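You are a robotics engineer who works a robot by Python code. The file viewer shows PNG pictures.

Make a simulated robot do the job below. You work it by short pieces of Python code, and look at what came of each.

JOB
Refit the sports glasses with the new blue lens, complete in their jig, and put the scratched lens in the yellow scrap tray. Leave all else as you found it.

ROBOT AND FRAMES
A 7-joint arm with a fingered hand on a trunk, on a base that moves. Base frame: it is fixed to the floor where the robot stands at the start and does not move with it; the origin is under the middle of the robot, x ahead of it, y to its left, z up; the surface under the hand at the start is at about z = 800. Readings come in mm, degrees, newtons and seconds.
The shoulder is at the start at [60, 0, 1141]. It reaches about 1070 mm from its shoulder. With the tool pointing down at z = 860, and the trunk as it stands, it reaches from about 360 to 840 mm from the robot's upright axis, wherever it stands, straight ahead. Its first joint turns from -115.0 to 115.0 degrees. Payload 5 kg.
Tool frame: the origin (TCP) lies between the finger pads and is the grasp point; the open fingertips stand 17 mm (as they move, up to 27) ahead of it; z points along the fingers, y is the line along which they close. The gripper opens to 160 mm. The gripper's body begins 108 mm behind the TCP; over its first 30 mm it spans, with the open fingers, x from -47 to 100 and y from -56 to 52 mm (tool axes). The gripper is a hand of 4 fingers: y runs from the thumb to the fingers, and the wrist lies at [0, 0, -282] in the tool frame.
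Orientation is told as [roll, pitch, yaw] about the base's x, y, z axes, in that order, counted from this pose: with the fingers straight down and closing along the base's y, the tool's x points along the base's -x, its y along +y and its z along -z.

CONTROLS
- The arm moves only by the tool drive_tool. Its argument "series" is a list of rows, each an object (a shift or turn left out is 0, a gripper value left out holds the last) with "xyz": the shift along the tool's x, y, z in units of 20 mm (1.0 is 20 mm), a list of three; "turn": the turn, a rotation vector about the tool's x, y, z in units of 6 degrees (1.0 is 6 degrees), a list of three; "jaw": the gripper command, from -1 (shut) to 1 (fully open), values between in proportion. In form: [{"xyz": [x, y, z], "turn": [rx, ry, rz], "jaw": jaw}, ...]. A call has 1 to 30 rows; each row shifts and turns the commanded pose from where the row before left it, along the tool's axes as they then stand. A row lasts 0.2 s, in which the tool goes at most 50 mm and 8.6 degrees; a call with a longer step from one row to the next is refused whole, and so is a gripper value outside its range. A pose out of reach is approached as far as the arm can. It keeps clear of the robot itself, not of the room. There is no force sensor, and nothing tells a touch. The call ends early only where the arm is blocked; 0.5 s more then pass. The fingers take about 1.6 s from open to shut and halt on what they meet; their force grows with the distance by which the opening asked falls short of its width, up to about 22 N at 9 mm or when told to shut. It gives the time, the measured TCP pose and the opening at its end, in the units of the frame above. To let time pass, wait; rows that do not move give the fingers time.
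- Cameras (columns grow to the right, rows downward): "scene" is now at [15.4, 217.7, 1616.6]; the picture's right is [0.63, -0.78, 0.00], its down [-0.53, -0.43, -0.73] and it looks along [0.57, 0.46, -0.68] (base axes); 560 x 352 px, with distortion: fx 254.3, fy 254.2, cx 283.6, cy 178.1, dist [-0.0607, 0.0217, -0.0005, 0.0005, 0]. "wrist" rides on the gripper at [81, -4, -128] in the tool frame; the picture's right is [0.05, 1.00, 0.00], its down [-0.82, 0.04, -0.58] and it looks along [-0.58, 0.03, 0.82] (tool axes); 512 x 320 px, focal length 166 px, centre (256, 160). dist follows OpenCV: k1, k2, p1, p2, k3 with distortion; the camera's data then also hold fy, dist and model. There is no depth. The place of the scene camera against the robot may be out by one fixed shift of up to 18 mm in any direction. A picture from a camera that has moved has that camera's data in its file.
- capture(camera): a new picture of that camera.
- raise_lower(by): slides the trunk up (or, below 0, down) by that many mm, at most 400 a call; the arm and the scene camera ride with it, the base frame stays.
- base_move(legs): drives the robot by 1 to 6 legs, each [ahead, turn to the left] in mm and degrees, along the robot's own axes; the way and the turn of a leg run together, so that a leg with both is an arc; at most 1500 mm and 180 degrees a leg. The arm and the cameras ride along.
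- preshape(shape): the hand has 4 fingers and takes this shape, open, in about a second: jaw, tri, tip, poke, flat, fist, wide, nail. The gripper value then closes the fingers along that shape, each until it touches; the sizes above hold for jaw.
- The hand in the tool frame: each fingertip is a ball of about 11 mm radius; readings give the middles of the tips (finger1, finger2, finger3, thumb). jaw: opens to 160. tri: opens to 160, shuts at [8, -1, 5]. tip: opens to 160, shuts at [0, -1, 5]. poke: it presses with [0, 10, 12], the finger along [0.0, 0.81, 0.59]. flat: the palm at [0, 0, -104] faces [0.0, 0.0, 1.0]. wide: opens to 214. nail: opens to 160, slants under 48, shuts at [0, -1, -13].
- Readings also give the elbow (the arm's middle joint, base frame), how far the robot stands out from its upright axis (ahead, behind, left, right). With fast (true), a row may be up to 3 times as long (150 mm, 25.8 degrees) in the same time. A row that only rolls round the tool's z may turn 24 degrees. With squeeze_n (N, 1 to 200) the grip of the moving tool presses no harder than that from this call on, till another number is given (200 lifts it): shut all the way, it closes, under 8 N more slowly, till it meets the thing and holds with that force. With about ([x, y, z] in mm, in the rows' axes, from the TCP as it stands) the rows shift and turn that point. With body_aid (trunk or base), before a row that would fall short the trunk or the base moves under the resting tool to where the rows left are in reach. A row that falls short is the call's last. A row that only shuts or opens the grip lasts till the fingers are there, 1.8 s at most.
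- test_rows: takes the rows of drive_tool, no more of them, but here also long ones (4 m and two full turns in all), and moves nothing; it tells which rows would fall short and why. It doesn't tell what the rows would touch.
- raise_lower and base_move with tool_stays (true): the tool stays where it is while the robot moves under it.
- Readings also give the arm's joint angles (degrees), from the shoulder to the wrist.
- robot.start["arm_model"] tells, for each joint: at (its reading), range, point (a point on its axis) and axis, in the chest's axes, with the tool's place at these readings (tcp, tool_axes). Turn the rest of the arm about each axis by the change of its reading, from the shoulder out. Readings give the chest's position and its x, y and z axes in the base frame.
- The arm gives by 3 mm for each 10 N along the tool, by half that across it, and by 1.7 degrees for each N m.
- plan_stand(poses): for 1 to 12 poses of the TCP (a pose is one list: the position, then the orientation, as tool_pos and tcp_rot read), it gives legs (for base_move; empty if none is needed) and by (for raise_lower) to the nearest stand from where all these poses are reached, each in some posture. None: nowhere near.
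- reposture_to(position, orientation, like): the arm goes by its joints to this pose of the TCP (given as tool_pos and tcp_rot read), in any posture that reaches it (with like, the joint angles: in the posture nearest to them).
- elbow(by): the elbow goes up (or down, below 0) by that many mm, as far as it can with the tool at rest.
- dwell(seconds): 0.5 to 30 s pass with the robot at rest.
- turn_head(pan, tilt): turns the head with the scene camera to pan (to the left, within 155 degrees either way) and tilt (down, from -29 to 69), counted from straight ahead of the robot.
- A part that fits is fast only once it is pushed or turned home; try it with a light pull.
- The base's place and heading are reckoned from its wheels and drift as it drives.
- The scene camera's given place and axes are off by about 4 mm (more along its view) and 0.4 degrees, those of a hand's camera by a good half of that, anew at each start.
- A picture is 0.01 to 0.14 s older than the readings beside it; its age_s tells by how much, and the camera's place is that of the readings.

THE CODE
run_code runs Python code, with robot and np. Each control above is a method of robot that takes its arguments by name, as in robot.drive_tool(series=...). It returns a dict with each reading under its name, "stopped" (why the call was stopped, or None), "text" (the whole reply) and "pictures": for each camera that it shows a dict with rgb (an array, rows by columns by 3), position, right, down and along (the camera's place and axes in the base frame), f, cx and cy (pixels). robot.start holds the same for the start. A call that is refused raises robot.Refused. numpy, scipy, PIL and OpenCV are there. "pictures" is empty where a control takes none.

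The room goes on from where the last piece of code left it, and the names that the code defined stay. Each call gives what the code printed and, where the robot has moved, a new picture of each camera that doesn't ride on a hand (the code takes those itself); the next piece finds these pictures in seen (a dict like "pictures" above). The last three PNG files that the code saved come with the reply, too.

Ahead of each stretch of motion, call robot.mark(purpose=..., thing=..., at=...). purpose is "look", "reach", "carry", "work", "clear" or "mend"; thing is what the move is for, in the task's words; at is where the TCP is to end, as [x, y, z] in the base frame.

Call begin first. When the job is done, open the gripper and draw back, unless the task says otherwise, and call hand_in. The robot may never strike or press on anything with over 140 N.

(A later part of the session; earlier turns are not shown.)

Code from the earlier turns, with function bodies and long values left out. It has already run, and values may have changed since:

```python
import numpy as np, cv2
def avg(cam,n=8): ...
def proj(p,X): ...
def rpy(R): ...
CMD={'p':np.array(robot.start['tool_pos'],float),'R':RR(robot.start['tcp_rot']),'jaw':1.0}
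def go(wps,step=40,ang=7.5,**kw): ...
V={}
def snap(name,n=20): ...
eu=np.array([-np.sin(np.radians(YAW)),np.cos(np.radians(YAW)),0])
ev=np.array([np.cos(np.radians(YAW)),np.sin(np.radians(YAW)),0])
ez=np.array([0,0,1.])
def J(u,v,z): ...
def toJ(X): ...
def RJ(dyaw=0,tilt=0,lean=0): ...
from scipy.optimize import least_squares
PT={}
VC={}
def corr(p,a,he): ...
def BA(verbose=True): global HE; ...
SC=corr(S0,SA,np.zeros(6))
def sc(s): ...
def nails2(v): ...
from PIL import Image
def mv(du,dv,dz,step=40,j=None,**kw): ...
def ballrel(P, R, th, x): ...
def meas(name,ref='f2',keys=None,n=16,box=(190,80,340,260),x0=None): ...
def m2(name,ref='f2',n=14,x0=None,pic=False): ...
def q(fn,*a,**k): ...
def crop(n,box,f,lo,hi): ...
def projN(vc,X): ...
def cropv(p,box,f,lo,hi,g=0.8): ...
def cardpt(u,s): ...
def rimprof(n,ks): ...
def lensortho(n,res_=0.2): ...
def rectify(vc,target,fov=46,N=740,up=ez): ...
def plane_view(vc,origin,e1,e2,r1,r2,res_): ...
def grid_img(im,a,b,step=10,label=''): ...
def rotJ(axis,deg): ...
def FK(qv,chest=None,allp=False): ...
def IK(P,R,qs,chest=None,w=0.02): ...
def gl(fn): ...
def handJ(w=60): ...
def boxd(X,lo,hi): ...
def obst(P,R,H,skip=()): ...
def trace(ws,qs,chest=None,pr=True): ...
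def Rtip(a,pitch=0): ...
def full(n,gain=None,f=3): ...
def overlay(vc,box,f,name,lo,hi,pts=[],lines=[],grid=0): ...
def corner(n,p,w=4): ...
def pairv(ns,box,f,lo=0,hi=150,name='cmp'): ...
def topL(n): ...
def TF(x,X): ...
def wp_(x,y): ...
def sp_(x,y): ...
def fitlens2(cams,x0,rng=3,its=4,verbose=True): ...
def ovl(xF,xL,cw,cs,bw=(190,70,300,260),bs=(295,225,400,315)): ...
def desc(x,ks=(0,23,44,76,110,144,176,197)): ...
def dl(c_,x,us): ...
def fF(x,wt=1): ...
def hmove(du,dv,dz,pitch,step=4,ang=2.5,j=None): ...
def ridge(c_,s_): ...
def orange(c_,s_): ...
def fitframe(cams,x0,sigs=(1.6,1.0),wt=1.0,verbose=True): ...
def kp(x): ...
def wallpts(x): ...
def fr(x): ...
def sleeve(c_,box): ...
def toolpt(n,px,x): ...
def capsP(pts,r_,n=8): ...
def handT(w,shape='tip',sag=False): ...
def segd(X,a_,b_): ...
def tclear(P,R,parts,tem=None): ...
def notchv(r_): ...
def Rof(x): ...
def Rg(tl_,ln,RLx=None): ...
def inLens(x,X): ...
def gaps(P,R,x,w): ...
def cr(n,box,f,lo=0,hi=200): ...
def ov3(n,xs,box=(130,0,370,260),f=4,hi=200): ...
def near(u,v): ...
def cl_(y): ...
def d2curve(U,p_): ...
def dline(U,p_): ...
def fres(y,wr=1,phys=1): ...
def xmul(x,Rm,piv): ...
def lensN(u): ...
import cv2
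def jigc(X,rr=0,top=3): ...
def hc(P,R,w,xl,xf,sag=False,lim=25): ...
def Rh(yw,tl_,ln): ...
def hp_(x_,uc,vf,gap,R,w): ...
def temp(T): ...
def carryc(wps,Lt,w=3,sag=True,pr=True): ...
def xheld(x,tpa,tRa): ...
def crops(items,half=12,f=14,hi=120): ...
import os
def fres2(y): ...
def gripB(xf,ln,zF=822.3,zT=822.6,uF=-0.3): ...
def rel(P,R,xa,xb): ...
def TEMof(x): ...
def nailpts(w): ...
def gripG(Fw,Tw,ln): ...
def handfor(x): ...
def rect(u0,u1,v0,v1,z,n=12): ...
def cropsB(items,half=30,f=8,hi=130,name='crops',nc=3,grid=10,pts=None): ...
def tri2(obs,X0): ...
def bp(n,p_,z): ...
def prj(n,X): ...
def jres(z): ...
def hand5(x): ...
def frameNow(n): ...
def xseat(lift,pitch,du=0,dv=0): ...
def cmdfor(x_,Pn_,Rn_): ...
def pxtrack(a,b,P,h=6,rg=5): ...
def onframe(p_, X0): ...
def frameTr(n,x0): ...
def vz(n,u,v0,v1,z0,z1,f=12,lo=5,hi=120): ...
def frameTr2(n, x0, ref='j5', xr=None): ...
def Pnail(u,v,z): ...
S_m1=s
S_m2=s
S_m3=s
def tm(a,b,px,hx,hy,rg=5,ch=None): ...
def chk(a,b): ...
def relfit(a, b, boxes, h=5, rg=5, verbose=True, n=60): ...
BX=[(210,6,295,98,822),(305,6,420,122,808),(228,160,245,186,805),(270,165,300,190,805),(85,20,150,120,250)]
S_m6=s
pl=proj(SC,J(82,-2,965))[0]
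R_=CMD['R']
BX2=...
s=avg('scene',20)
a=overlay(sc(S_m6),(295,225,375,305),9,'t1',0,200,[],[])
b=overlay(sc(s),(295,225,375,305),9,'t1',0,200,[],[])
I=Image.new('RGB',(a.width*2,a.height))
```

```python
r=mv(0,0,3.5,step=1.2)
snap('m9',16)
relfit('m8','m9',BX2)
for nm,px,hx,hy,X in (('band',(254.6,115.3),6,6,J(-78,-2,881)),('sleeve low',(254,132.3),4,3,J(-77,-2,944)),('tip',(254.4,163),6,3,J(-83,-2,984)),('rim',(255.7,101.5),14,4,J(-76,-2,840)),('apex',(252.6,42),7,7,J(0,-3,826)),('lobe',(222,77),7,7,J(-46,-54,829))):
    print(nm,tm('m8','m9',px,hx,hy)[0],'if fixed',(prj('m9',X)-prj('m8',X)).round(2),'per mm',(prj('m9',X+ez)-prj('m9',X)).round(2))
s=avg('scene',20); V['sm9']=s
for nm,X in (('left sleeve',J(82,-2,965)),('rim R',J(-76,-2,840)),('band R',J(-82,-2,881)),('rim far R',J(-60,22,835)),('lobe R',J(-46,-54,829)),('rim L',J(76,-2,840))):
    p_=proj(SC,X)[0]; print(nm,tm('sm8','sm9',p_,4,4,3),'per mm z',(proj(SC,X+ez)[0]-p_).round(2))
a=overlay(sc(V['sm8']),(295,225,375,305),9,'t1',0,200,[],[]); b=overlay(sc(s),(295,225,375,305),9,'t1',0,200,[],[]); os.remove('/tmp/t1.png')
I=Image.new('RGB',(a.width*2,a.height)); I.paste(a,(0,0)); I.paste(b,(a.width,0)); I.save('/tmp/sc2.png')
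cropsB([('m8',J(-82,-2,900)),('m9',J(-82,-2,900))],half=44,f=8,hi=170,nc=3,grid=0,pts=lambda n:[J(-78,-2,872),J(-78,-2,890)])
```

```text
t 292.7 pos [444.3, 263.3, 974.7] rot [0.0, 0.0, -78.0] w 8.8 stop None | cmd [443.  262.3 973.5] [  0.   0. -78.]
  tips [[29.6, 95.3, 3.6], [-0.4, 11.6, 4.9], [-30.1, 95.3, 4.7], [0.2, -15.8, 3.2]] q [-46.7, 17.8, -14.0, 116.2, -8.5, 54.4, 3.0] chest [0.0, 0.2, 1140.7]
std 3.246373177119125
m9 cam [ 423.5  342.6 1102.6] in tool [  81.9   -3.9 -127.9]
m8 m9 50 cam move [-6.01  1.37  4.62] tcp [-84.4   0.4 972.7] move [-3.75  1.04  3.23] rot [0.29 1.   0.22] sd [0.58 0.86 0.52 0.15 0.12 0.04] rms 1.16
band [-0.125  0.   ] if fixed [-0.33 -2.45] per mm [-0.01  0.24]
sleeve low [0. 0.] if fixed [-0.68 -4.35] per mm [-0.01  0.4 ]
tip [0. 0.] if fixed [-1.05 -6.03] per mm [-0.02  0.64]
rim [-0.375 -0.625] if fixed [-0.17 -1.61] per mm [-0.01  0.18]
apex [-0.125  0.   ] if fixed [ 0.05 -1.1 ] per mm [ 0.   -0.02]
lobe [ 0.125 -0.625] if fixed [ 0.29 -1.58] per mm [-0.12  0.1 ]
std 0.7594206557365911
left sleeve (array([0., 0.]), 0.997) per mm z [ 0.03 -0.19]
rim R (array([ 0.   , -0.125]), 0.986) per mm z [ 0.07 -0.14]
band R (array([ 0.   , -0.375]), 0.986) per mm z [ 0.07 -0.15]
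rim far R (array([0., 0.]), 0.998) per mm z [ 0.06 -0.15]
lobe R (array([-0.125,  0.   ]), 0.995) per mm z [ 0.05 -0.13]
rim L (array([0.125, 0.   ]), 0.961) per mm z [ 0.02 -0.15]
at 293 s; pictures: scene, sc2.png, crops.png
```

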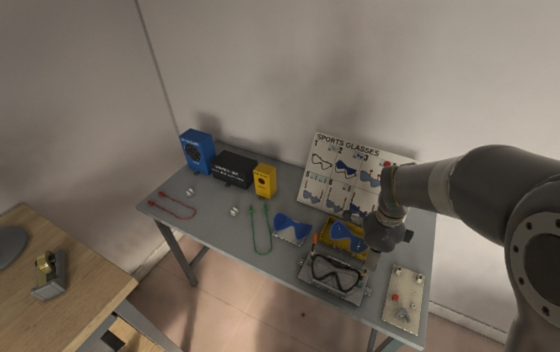

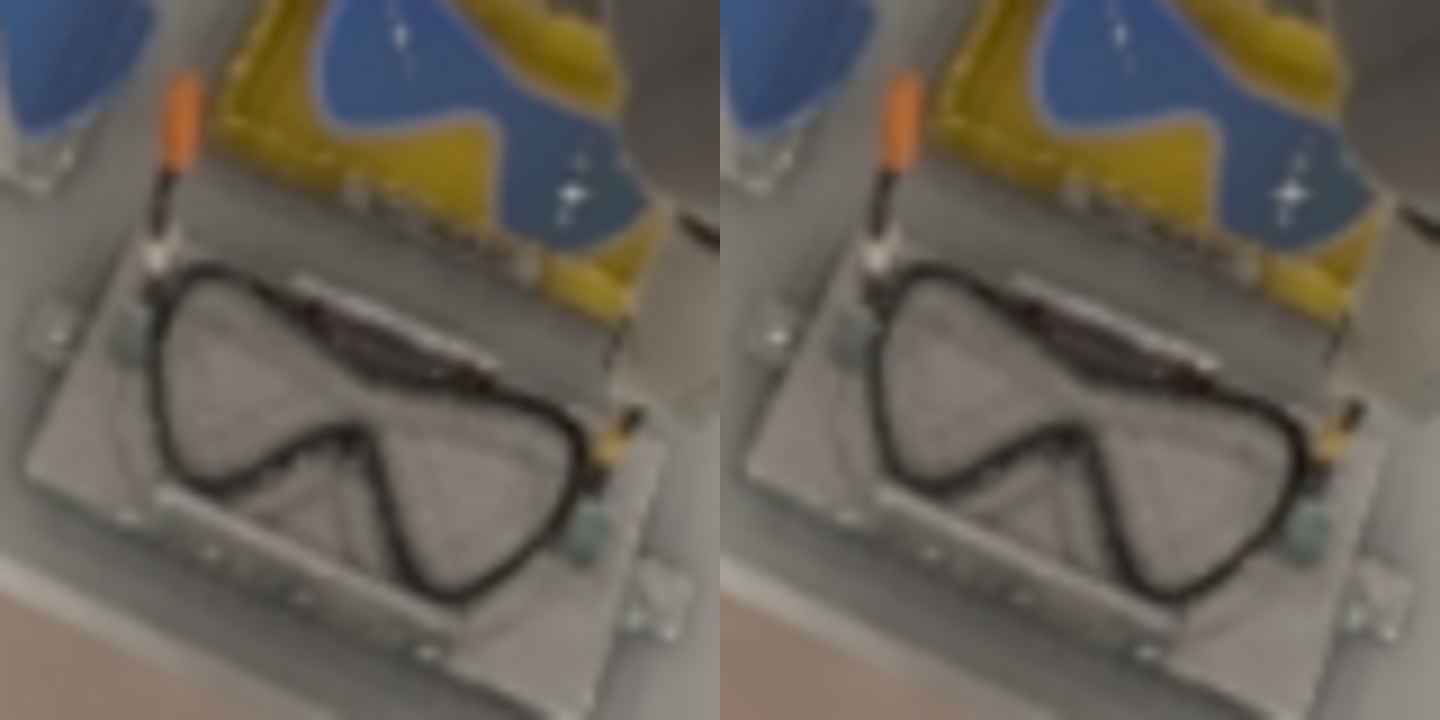

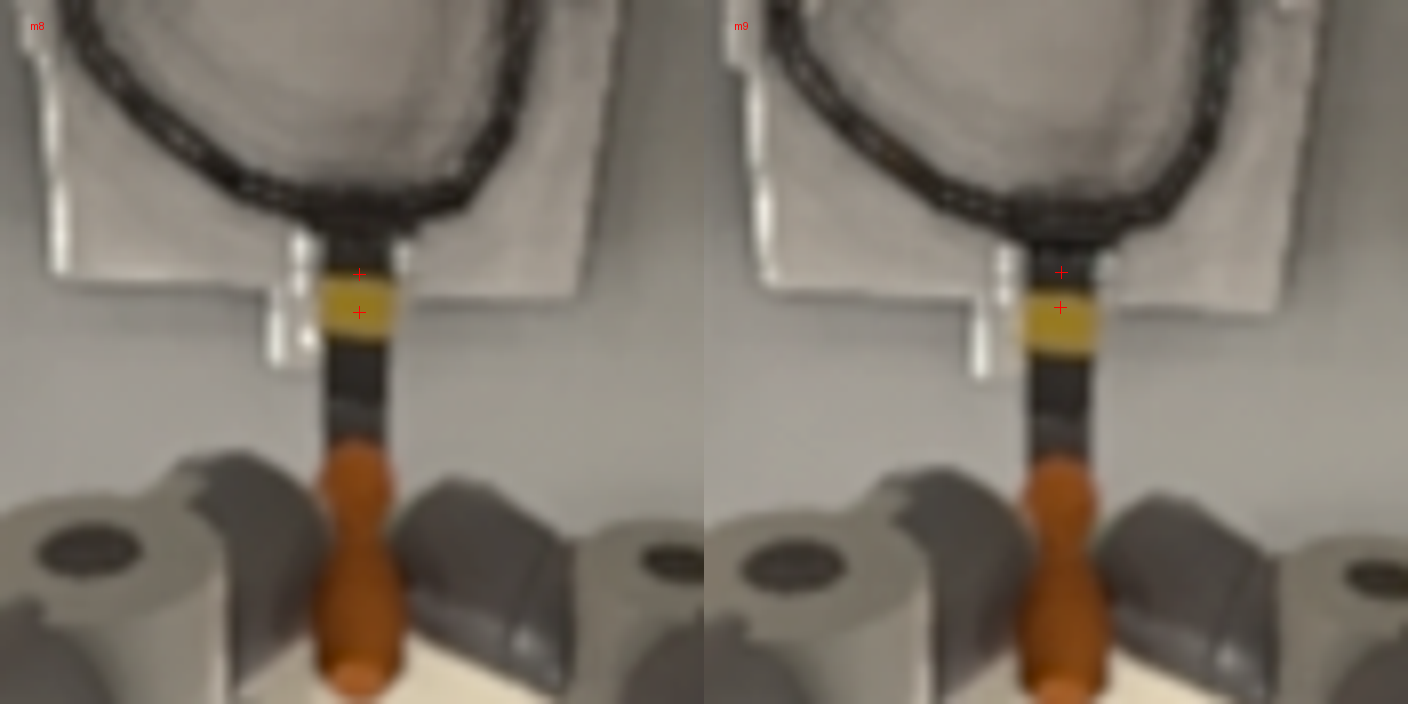

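```python
print([k for k in V]); print({k:toJ(v).round(1).tolist() for k,v in PT.items()})
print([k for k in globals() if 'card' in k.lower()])
```

```text
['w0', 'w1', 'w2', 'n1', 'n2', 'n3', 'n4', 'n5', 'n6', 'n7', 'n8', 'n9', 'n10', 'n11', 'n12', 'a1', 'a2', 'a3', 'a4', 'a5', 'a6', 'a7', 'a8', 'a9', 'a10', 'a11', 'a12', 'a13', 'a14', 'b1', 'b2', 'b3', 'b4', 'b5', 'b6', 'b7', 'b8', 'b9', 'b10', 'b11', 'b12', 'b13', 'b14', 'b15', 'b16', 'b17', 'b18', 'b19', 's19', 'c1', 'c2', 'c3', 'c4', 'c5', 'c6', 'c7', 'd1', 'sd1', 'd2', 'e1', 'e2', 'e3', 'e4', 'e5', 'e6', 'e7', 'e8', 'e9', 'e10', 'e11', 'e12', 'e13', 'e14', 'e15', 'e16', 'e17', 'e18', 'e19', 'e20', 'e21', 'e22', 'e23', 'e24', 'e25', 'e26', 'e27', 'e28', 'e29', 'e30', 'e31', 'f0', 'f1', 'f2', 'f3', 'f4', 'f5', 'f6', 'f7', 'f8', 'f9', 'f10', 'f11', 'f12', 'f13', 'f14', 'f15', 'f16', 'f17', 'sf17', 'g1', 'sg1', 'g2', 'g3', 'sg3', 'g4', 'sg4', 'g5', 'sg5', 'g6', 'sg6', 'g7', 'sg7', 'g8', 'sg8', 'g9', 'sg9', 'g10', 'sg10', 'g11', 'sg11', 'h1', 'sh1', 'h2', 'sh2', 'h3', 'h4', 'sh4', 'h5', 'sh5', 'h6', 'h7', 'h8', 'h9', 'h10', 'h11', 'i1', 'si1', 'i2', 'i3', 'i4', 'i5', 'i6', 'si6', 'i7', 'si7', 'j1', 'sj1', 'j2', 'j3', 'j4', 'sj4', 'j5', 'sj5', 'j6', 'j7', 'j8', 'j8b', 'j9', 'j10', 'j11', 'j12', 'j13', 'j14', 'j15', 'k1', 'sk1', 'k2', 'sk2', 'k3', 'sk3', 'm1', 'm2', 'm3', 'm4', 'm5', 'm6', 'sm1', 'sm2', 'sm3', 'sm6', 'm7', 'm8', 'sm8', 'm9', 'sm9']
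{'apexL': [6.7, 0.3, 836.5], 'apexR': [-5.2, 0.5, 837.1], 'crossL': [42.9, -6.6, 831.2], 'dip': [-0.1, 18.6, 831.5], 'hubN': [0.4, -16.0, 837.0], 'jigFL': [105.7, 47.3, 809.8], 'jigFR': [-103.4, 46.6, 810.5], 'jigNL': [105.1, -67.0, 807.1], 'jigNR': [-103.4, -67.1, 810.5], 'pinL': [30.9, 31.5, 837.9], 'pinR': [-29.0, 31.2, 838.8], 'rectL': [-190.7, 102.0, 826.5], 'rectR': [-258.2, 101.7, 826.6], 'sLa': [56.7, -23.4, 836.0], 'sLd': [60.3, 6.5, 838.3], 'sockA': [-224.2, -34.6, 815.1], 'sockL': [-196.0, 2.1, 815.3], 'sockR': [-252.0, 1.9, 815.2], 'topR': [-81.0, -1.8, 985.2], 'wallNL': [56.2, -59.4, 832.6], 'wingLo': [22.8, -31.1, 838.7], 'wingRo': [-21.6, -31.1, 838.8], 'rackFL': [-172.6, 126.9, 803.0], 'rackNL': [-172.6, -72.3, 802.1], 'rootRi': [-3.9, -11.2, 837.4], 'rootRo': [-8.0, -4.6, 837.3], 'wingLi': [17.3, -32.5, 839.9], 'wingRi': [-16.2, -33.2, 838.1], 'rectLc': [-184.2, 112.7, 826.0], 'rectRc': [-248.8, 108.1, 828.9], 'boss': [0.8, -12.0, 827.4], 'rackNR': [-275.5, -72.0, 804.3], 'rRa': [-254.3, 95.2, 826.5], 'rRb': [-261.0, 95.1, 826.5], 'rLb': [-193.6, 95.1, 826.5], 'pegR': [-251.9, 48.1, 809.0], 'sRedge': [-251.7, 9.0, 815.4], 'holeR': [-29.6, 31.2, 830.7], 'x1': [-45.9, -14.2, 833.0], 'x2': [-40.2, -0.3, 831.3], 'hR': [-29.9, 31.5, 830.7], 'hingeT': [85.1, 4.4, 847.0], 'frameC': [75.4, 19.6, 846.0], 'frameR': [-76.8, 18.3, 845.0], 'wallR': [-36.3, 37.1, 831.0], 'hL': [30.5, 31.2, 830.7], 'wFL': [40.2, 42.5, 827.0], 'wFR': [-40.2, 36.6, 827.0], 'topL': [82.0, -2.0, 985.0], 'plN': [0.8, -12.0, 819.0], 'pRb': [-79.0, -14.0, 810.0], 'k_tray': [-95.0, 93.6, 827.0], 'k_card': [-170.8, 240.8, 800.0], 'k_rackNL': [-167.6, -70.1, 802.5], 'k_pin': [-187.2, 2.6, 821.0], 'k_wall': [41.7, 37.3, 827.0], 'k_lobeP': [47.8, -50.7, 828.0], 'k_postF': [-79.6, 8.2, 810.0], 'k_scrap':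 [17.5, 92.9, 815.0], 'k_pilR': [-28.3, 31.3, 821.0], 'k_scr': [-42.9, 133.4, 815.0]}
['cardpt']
at 293 s; pictures: none, as the robot has not moved
```

```python
# card plane: bottom v=245, leans back 34 deg
def cardview(n,cam=None,f=3,u0=150,u1=-220,s0=0,s1=250,lo=10,hi=200):
    cam=cam or VC.get(n) or corr(V[n],np.zeros(6),HE)
    us=np.arange(u0,u1,-1/f); ss=np.arange(s1,s0,-1/f); a=np.radians(34)
    G=J(0,245,800)+us[None,:,None]*eu+ss[:,None,None]*(ev*np.sin(a)+ez*np.cos(a))
    A=proj(cam,G.reshape(-1,3)).reshape(G.shape[:2]+(2,)).astype(np.float32)
    im=cv2.remap(V[n]['rgb'].astype(np.float32),A[...,0],A[...,1],cv2.INTER_CUBIC)
    return Image.fromarray((np.clip((im-lo)/(hi-lo),0,1)**0.8*255).astype('uint8'))
X5=J(100,245,800)+50*(ev*np.sin(np.radians(34))+ez*np.cos(np.radians(34)))
L=[]
for n in V:
    if n[0]=='s': continue
    c=corr(V[n],np.zeros(6),HE); d=(X5-c['position'])@c['along']
    if d>10:
        p_=proj(c,X5)[0]
        if 10<p_[0]<502 and 10<p_[1]<200: L.append((round(d),n,p_.round(0).tolist()))
print(sorted(L)[:40])
a=cardview('m2',f=4,u0=220,u1=-60,s1=130); a.save('/tmp/card.png')
```

```text
[(193, 'n1', [498.0, 59.0]), (220, 'h11', [175.0, 190.0]), (232, 'h10', [205.0, 177.0]), (233, 'h5', [53.0, 182.0]), (242, 'h1', [42.0, 154.0]), (244, 'm2', [431.0, 84.0]), (255, 'h9', [208.0, 152.0]), (257, 'h7', [97.0, 177.0]), (267, 'k3', [430.0, 80.0]), (267, 'm1', [430.0, 80.0]), (275, 'h8', [109.0, 160.0]), (277, 'h6', [111.0, 183.0]), (358, 'g2', [382.0, 146.0]), (361, 'g3', [381.0, 144.0]), (365, 'g4', [378.0, 147.0]), (369, 'g5', [376.0, 149.0]), (373, 'w0', [412.0, 180.0]), (374, 'g6', [375.0, 153.0]), (384, 'g10', [366.0, 136.0]), (384, 'g11', [366.0, 136.0]), (384, 'g9', [367.0, 136.0]), (396, 'g7', [367.0, 147.0]), (399, 'g8', [364.0, 152.0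]), (415, 'g1', [363.0, 135.0]), (452, 'w1', [292.0, 191.0]), (454, 'w2', [292.0, 191.0])]
at 293 s; pictures: card.png
```

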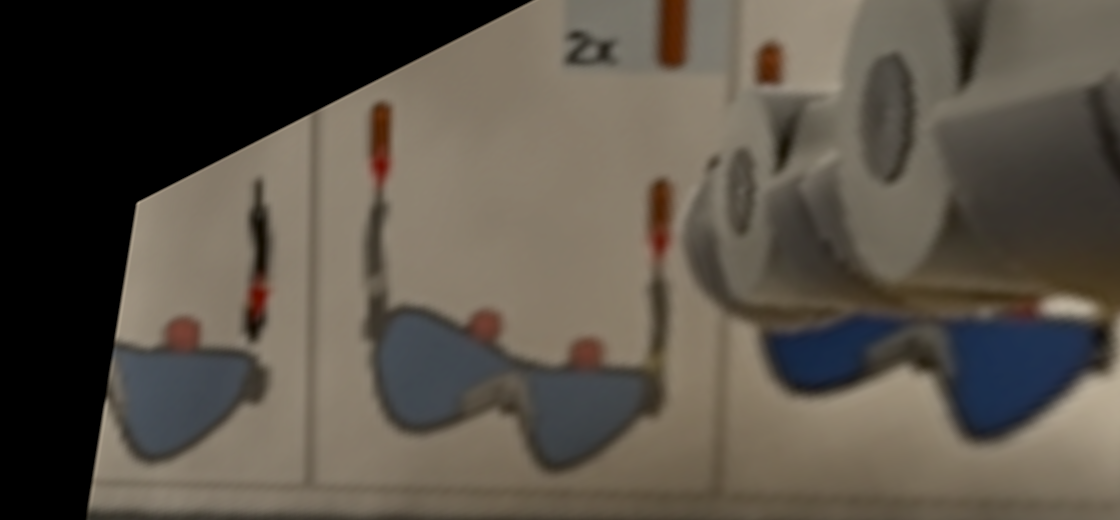

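```python
Is=[cardview(n,f=5,u0=290,u1=110,s1=150,hi=h) for n,h in (('h11',200),('h10',200))]
I=Image.new('RGB',(Is[0].width*2,Is[0].height)); [I.paste(a,(i*a.width,0)) for i,a in enumerate(Is)]; I.save('/tmp/card.png')
full('h11')
```

```text
at 293 s; pictures: card.png, full.png
```

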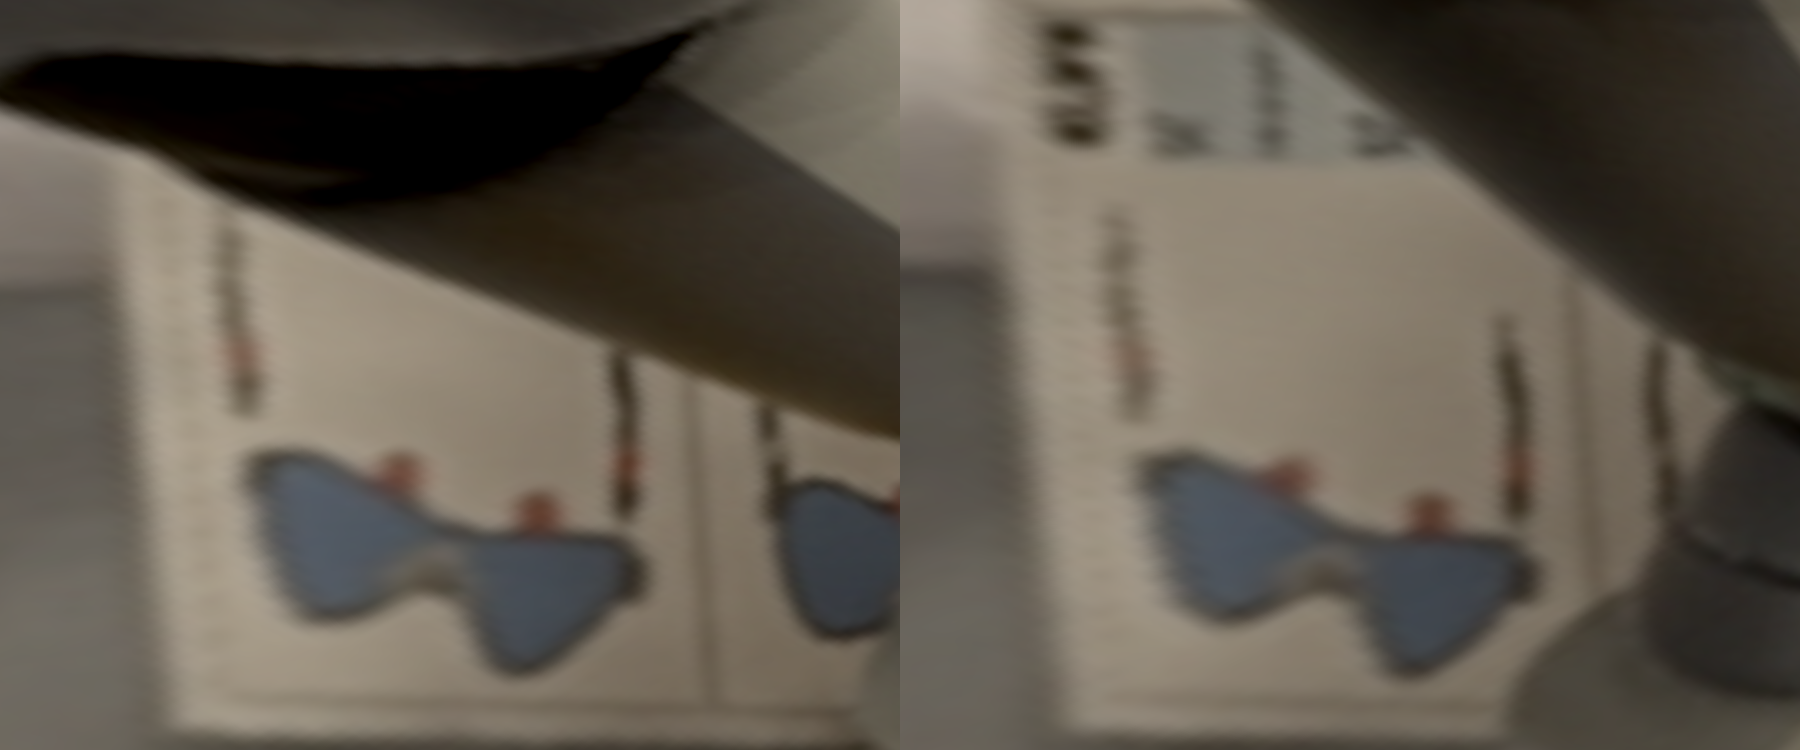

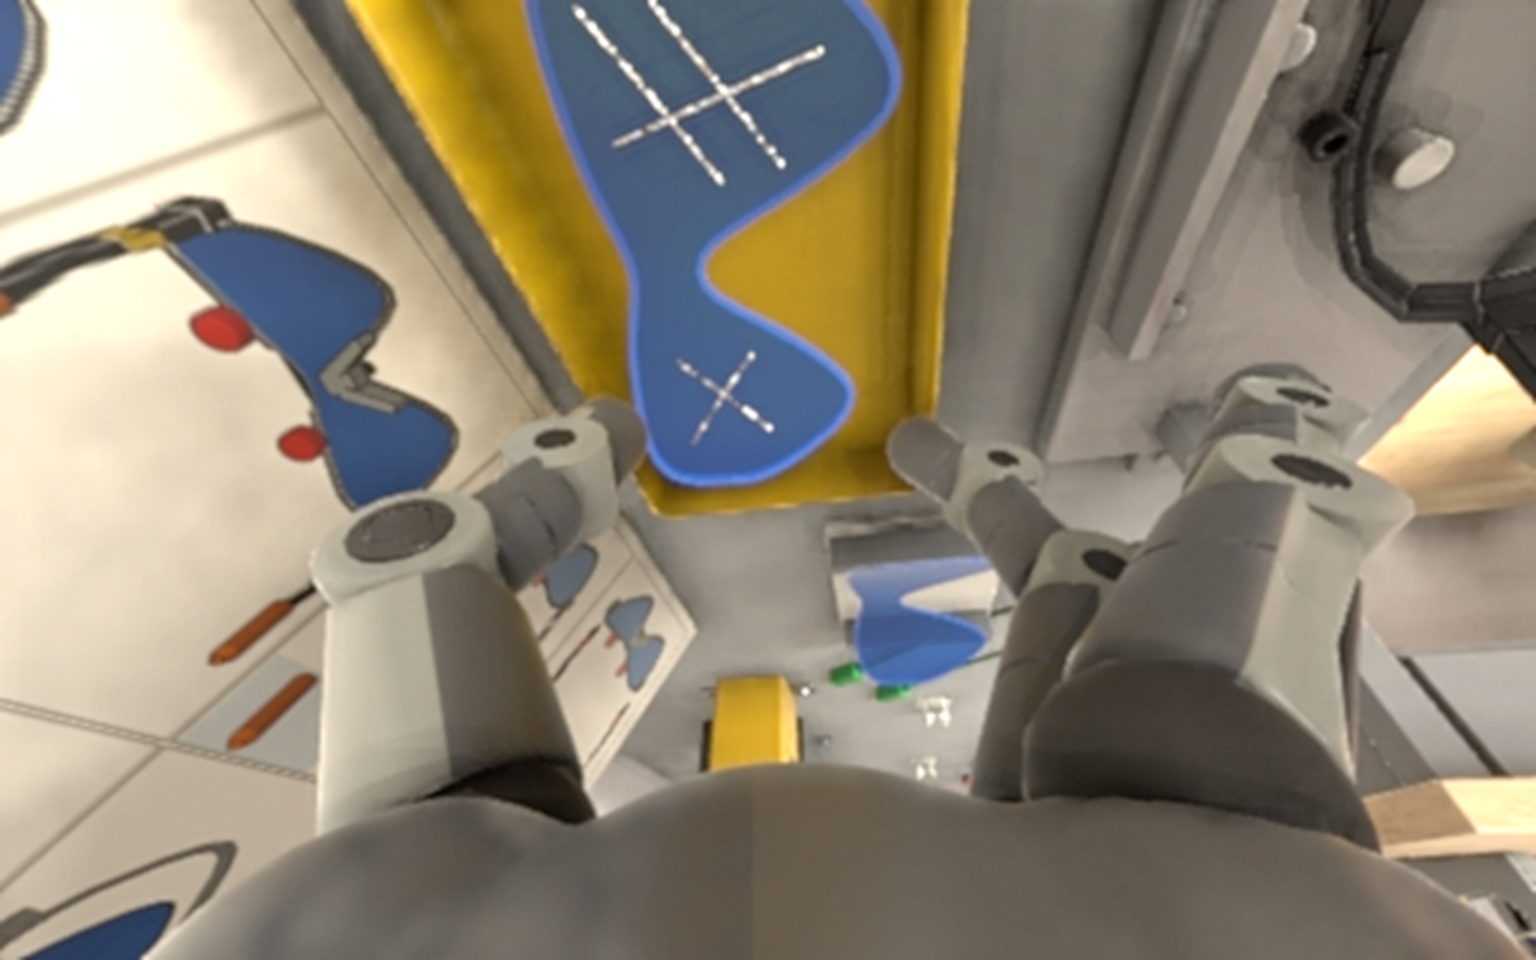

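```python
L=[]
for n in V:
    if n[0]=='s': continue
    c=VC.get(n) or corr(V[n],np.zeros(6),HE)
    for sg in (1,-1):
        X=J(82*sg,-2,852); d=(X-c['position'])@c['along']
        if d>10:
            p_=proj(c,X)[0]
            if 15<p_[0]<497 and 12<p_[1]<170: L.append((round(d),n,sg,p_.round(0).tolist(),toJ(c['position']).round(0).tolist()))
for l in sorted(L)[:60]: print(l)
```

```text
(79, 'c7', -1, [310.0, 45.0], [-76.0, 17.0, 949.0])
(79, 'j8', 1, [149.0, 29.0], [71.0, 26.0, 961.0])
(79, 'j8b', 1, [149.0, 29.0], [71.0, 26.0, 961.0])
(80, 'c4', -1, [321.0, 45.0], [-74.0, 22.0, 951.0])
(81, 'c6', -1, [317.0, 46.0], [-75.0, 21.0, 952.0])
(81, 'h5', -1, [251.0, 78.0], [-131.0, -3.0, 928.0])
(81, 'j9', 1, [150.0, 29.0], [69.0, 25.0, 963.0])
(82, 'c3', -1, [320.0, 47.0], [-74.0, 23.0, 953.0])
(82, 'j11', 1, [165.0, 25.0], [69.0, 19.0, 965.0])
(83, 'c2', -1, [319.0, 47.0], [-74.0, 23.0, 954.0])
(83, 'j10', 1, [153.0, 33.0], [69.0, 26.0, 964.0])
(83, 'j6', 1, [153.0, 28.0], [71.0, 32.0, 965.0])
(83, 'j7', 1, [154.0, 29.0], [71.0, 30.0, 964.0])
(84, 'c5', -1, [312.0, 45.0], [-74.0, 21.0, 956.0])
(86, 'h7', -1, [289.0, 23.0], [-114.0, 12.0, 960.0])
(87, 'n3', 1, [297.0, 47.0], [81.0, -27.0, 956.0])
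(87, 'n4', 1, [298.0, 49.0], [81.0, -28.0, 956.0])
(88, 'h6', -1, [263.0, 25.0], [-115.0, -5.0, 960.0])
(89, 'j12', 1, [164.0, 26.0], [68.0, 22.0, 974.0])
(90, 'j15', 1, [163.0, 47.0], [71.0, 25.0, 968.0])
(90, 'j5', 1, [159.0, 34.0], [73.0, 34.0, 971.0])
(91, 'd2', 1, [42.0, 134.0], [-6.0, 21.0, 971.0])
(91, 'j14', 1, [163.0, 47.0], [71.0, 26.0, 970.0])
(100, 'd1', 1, [59.0, 129.0], [-4.0, 21.0, 980.0])
(101, 'c1', -1, [311.0, 51.0], [-76.0, 25.0, 975.0])
(101, 'j13', 1, [174.0, 49.0], [74.0, 24.0, 981.0])
(104, 'n2', 1, [285.0, 49.0], [82.0, -25.0, 976.0])
(105, 'b13', 1, [206.0, 90.0], [95.0, 31.0, 965.0])
(105, 'b14', 1, [206.0, 90.0], [95.0, 31.0, 965.0])
(105, 'n5', 1, [285.0, 45.0], [80.0, -26.0, 979.0])
(107, 'b2', 1, [210.0, 90.0], [94.0, 26.0, 968.0])
(107, 'b3', 1, [206.0, 93.0], [96.0, 28.0, 967.0])
(108, 'b11', 1, [206.0, 91.0], [95.0, 29.0, 969.0])
(108, 'i4', -1, [318.0, 125.0], [-86.0, 70.0, 944.0])
(109, 'b10', 1, [206.0, 91.0], [95.0, 29.0, 969.0])
(109, 'i3', -1, [317.0, 132.0], [-88.0, 74.0, 942.0])
(109, 'i5', -1, [319.0, 124.0], [-87.0, 72.0, 945.0])
(109, 'i7', -1, [319.0, 125.0], [-87.0, 72.0, 944.0])
(111, 'b15', 1, [210.0, 88.0], [95.0, 30.0, 972.0])
(113, 'b7', 1, [208.0, 91.0], [96.0, 29.0, 974.0])
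(113, 'i2', -1, [312.0, 127.0], [-90.0, 73.0, 947.0])
(114, 'b9', 1, [207.0, 94.0], [98.0, 30.0, 974.0])
(114, 'i6', -1, [313.0, 119.0], [-88.0, 72.0, 952.0])
(115, 'b12', 1, [211.0, 91.0], [96.0, 27.0, 976.0])
(116, 'b6', 1, [206.0, 90.0], [96.0, 31.0, 978.0])
(117, 'b8', 1, [207.0, 86.0], [93.0, 31.0, 980.0])
(120, 'b5', 1, [211.0, 91.0], [97.0, 29.0, 981.0])
(124, 'b1', 1, [213.0, 91.0], [97.0, 28.0, 986.0])
(128, 'f3', -1, [277.0, 109.0], [-79.0, 46.0, 978.0])
(128, 'f5', -1, [277.0, 108.0], [-78.0, 46.0, 979.0])
(128, 'f7', -1, [282.0, 107.0], [-78.0, 50.0, 977.0])
(129, 'b16', -1, [107.0, 162.0], [-188.0, 70.0, 969.0])
(129, 'f2', -1, [281.0, 108.0], [-78.0, 50.0, 978.0])
(129, 'f4', -1, [275.0, 108.0], [-78.0, 46.0, 980.0])
(130, 'f16', -1, [274.0, 114.0], [-82.0, 43.0, 980.0])
(131, 'f11', -1, [280.0, 114.0], [-83.0, 49.0, 979.0])
(131, 'f6', -1, [276.0, 109.0], [-79.0, 46.0, 981.0])
(132, 'd2', -1, [305.0, 110.0], [-6.0, 21.0, 971.0])
(132, 'e8', -1, [239.0, 116.0], [-80.0, -23.0, 988.0])
(132, 'f12', -1, [276.0, 114.0], [-82.0, 45.0, 981.0])
at 293 s; pictures: none, as the robot has not moved
```

```python
for n in ('f2','i3','i7','b16','d2','c7','f16','h5'):
    if n not in VC: VC[n]=corr(V[n],np.zeros(6),HE)
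cropsB([(n,J(-82,-2,858)) for n in ('f2','i3','i7','b16','d2','c7')],half=32,f=9,hi=110,nc=3,grid=0)
```

```text
at 293 s; pictures: crops.png
```

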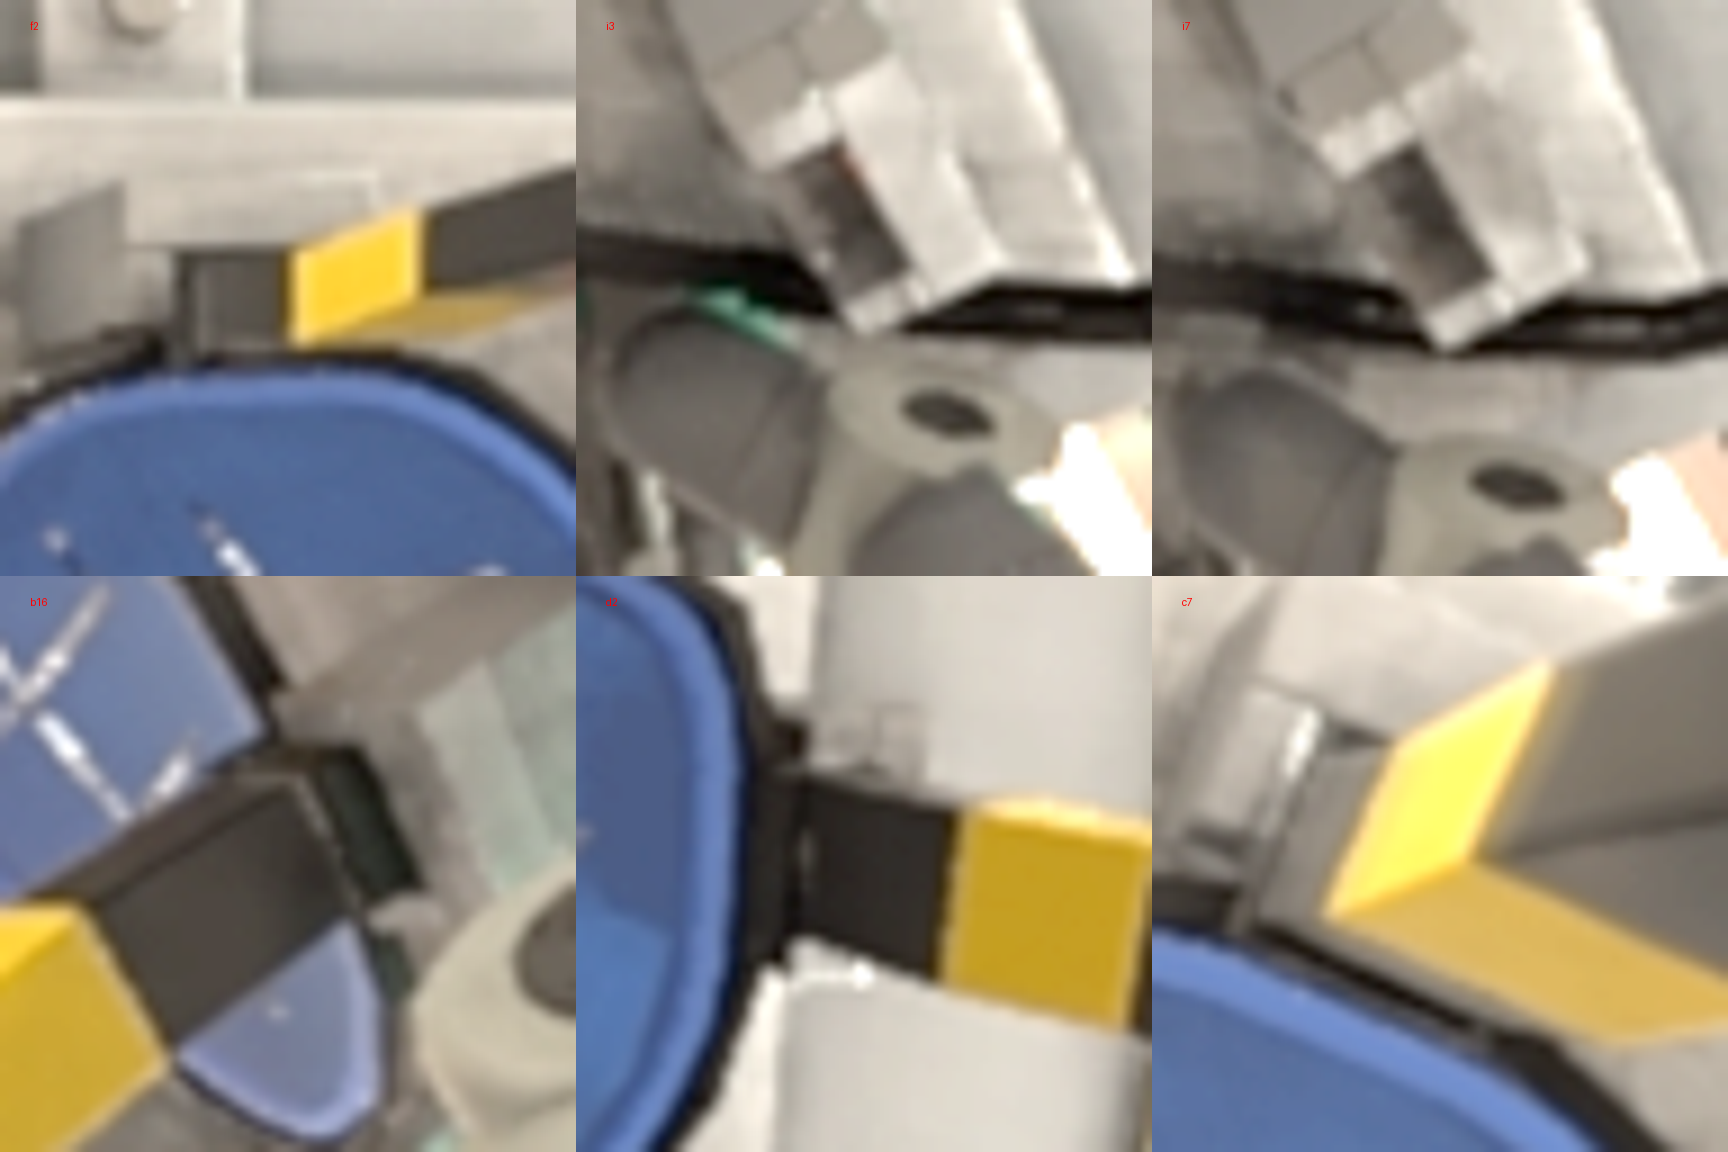

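```python
robot.mark(purpose="mend",thing="right temple, lifted clear of its socket",at=[float(a) for a in J(-82.3,-1.2,986)])
r=mv(0,0,12.5,step=2.5)
snap('m10',24)
for nm,px,hx,hy in (('band',(254.6,115.3),6,6),('sleeve low',(254,132.3),4,3),('tip',(254.4,163),6,3),('rim',(255.7,100.5),14,3),('apex',(252.6,42),7,7),('lobe',(222,77),7,7)):
    print(nm,tm('m9','m10',px,hx,hy)[0])
VC['m10']=corr(V['m10'],np.zeros(6),HE)
s=avg('scene',20); V['sm10']=s
a=overlay(sc(V['sm9']),(340,255,375,290),18,'t1',0,160,[],[]); b=overlay(sc(s),(340,255,375,290),18,'t1',0,160,[],[]); os.remove('/tmp/t1.png')
I=Image.new('RGB',(a.width*2,a.height)); I.paste(a,(0,0)); I.paste(b,(a.width,0)); I.save('/tmp/sc2.png')
Is=[cr(n,(234,90,274,126),16,0,90) for n in ('m8','m9','m10')]
I=Image.new('RGB',(Is[0].width*3,Is[0].height)); [I.paste(a,(i*a.width,0)) for i,a in enumerate(Is)]; I.save('/tmp/crops.png')
```

```text
t 294.0 pos [441.1, 263.8, 985.7] rot [0.0, 0.0, -78.0] w 8.6 stop None | cmd [443.  262.3 986. ] [  0.   0. -78.]
  tips [[29.6, 95.3, 3.6], [-0.4, 11.6, 4.9], [-30.1, 95.3, 4.7], [0.2, -15.8, 3.2]] q [-47.0, 16.5, -14.1, 115.8, -9.6, 56.3, 3.0] chest [-0.2, 0.1, 1140.7]
std 3.7130011199160142
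m10 cam [ 421.4  341.7 1112.6] in tool [  80.3   -3.1 -126.9]
band [-1.75  0.25]
sleeve low [-0.75  0.  ]
tip [ 0.5   -0.125]
rim [ 1.375 -1.875]
apex [1.875 0.75 ]
lobe [3.125 0.125]
std 0.7591906705257534
at 294 s; pictures: scene, sc2.png, crops.png
```

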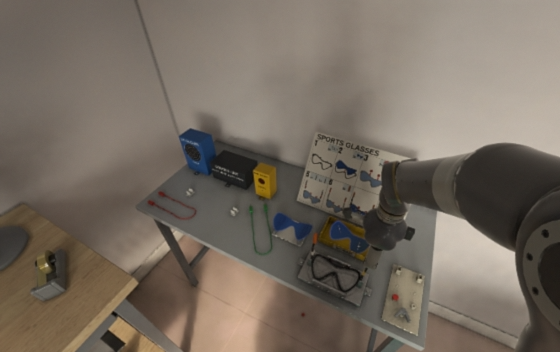

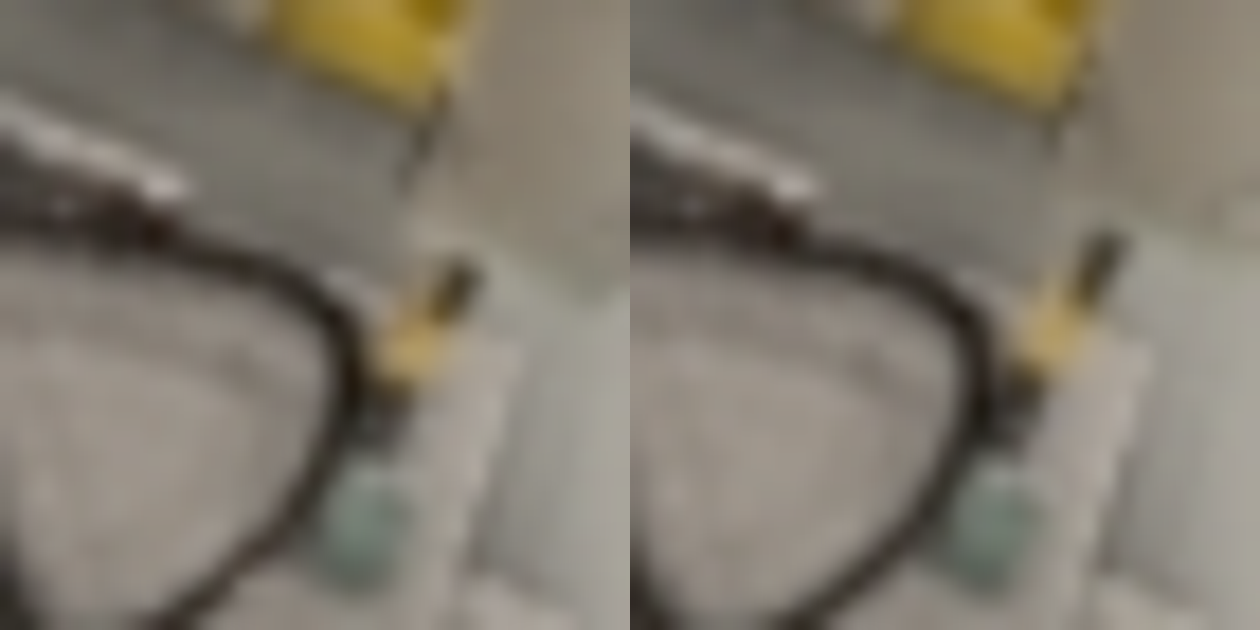

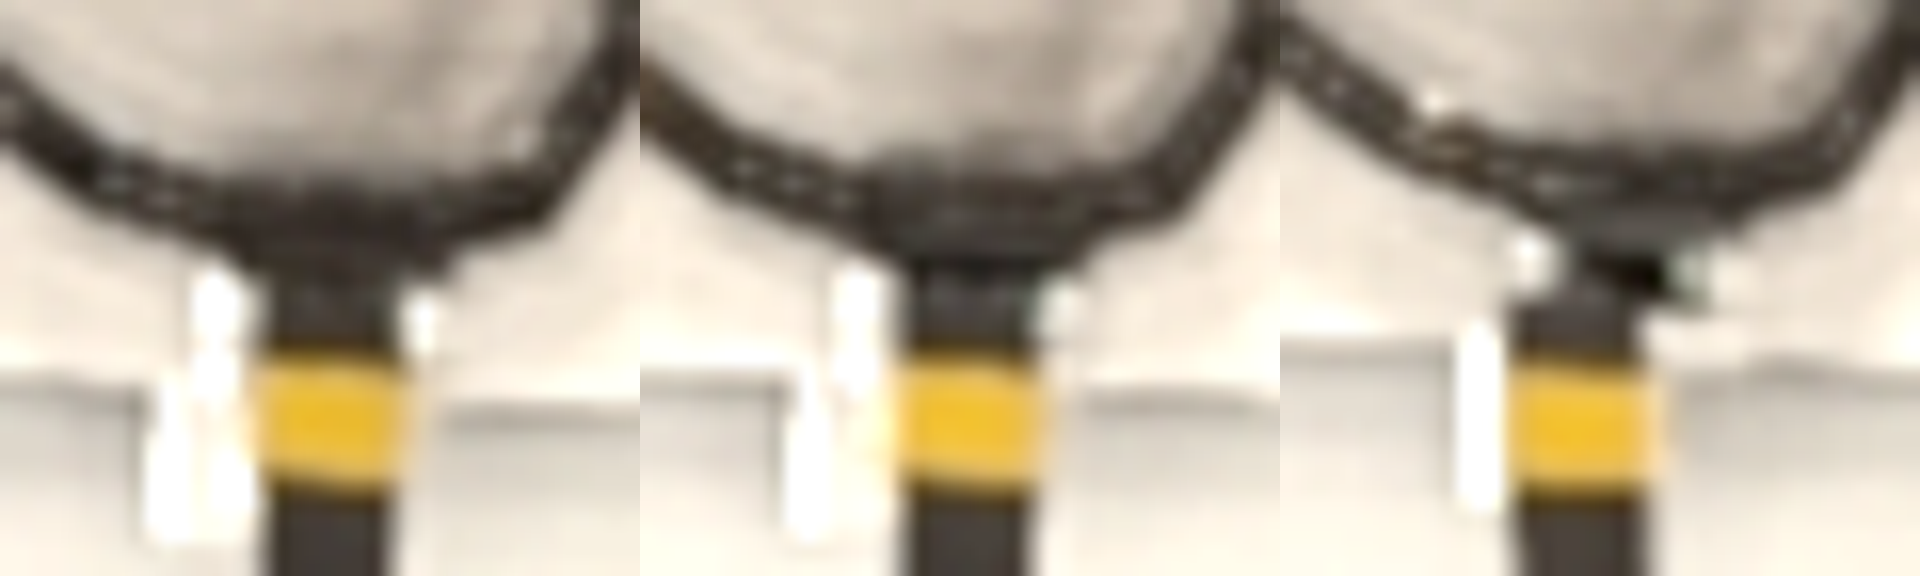

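```python
def colc(n,row,c0,c1,kind):
    im=V[n]['rgb'][row-1:row+2,c0:c1].astype(float).mean(0); x=np.arange(c0,c1)
    if kind=='o': w=np.clip((im[:,0]-im[:,2])/(im.sum(1)+1)-0.15,0,None)
    elif kind=='y': w=np.clip((im[:,1]-im[:,2])/(im.sum(1)+1)-0.04,0,None)
    else: g=im.mean(1); w=np.clip(np.minimum(g[:2].mean(),g[-2:].mean())-g,0,None)
    return (w*x).sum()/w.sum()
def onu(n,px,u):
    s=least_squares(lambda y:proj(VC[n],J(u,y[0],y[1]))[0]-px,[0,900]); return s.x
for n in ('m3','m8','m9','m10'):
    if n!='m3': VC[n]=corr(V[n],np.zeros(6),HE)
    o=[]
    for row,kind,u in ((162,'o',-80),(135,'o',-80),(128,'k',-82),(123,'k',-83),(116,'y',-82),(110,'k',-81)):
        c=colc(n,row,245,264,kind); o.append((round(c,2),onu(n,(c,row),u).round(1).tolist()))
    print(n,o)
    print('   rot',rpy(V[n]['tR']).round(2))
```

```text
m3 [(np.float64(253.75), [-1.5, 987.0]), (np.float64(254.17), [-1.6, 936.8]), (np.float64(254.15), [-1.7, 914.2]), (np.float64(254.28), [-1.7, 896.4]), (np.float64(254.5), [-1.6, 873.7]), (np.float64(254.82), [-1.4, 851.0])]
   rot [ -0.    0.1 -78.2]
m8 [(np.float64(254.45), [-2.4, 991.1]), (np.float64(254.03), [-3.2, 943.4]), (np.float64(253.97), [-3.3, 921.7]), (np.float64(254.05), [-3.3, 904.7]), (np.float64(254.2), [-3.3, 883.3]), (np.float64(253.96), [-3.9, 862.1])]
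   rot [  0.   0. -78.]
m9 [(np.float64(254.5), [-0.8, 992.8]), (np.float64(253.93), [-1.8, 944.2]), (np.float64(253.88), [-2.0, 922.2]), (np.float64(253.93), [-2.1, 905.0]), (np.float64(253.93), [-2.4, 883.2]), (np.float64(254.06), [-2.4, 861.4])]
   rot [  0.   0. -78.]
m10 [(np.float64(255.0), [-2.5, 1003.6]), (np.float64(253.4), [-4.4, 955.5]), (np.float64(252.82), [-5.3, 933.7]), (np.float64(252.42), [-6.0, 916.7]), (np.float64(252.21), [-6.7, 895.2]), (np.float64(252.46), [-6.8, 873.8])]
   rot [  0.   0. -78.]
at 294 s; pictures: none, as the robot has not moved
```

```python
robot.mark(purpose="carry",thing="right temple into its socket",at=[float(a) for a in J(-82.3,0,961)])
r=go([(J(-82.3,0.0,982.5),RJ(0,2.2,0),None,1.3)],ang=0.8)
snap('m11',24); VC['m11']=corr(V['m11'],np.zeros(6),HE)
for nm,px,hx,hy in (('band',(254.6,115.3),6,6),('sleeve low',(254,132.3),4,3),('tip',(254.4,163),6,3),('rimA',(240,96),5,5),('rimB',(268,96),5,5),('apex',(252.6,42),7,7),('lobe',(222,77),7,7)):
    print(nm,tm('m9','m11',px,hx,hy,7)[0])
for n in ('m11',):
    o=[]
    for row,kind,u in ((162,'o',-80),(135,'o',-80),(128,'k',-82),(123,'k',-83),(116,'y',-82),(110,'k',-81)):
        c=colc(n,row,243,262,kind); o.append((round(c,2),onu(n,(c,row),u).round(1).tolist()))
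    print(n,o)
Is=[cr(n,(234,90,274,126),16,0,90) for n in ('m9','m10','m11')]
I=Image.new('RGB',(Is[0].width*3,Is[0].height)); [I.paste(a,(i*a.width,0)) for i,a in enumerate(Is)]; I.save('/tmp/crops.png')
```

```text
t 295.0 pos [444.4, 264.1, 984.0] rot [2.5, 0.1, -78.0] w 8.6 stop None | cmd [444.2 262.6 982.5] [  2.2  -0.  -78. ]
  tips [[29.6, 95.3, 3.6], [-0.4, 11.6, 4.9], [-30.1, 95.3, 4.7], [0.2, -15.8, 3.2]] q [-47.6, 15.7, -14.3, 117.5, -9.5, 52.4, 5.1] chest [0.1, 0.3, 1140.7]
std 3.9950427707581797
m11 cam [ 419.7  341.  1111. ] in tool [  80.6   -2.6 -127.1]
band [-1.875  0.375]
sleeve low [-0.875  0.   ]
tip [0.625 0.   ]
rimA [-3.   -1.25]
rimB [-4.75  -1.625]
apex [-4.75  -0.125]
lobe [-3.75 -1.25]
m11 [(np.float64(255.07), [0.3, 1002.0]), (np.float64(253.32), [0.3, 953.6]), (np.float64(252.71), [0.3, 931.6]), (np.float64(252.31), [0.2, 914.5]), (np.float64(252.09), [0.4, 892.8]), (np.float64(251.77), [0.4, 871.1])]
at 295 s; pictures: scene, crops.png
```

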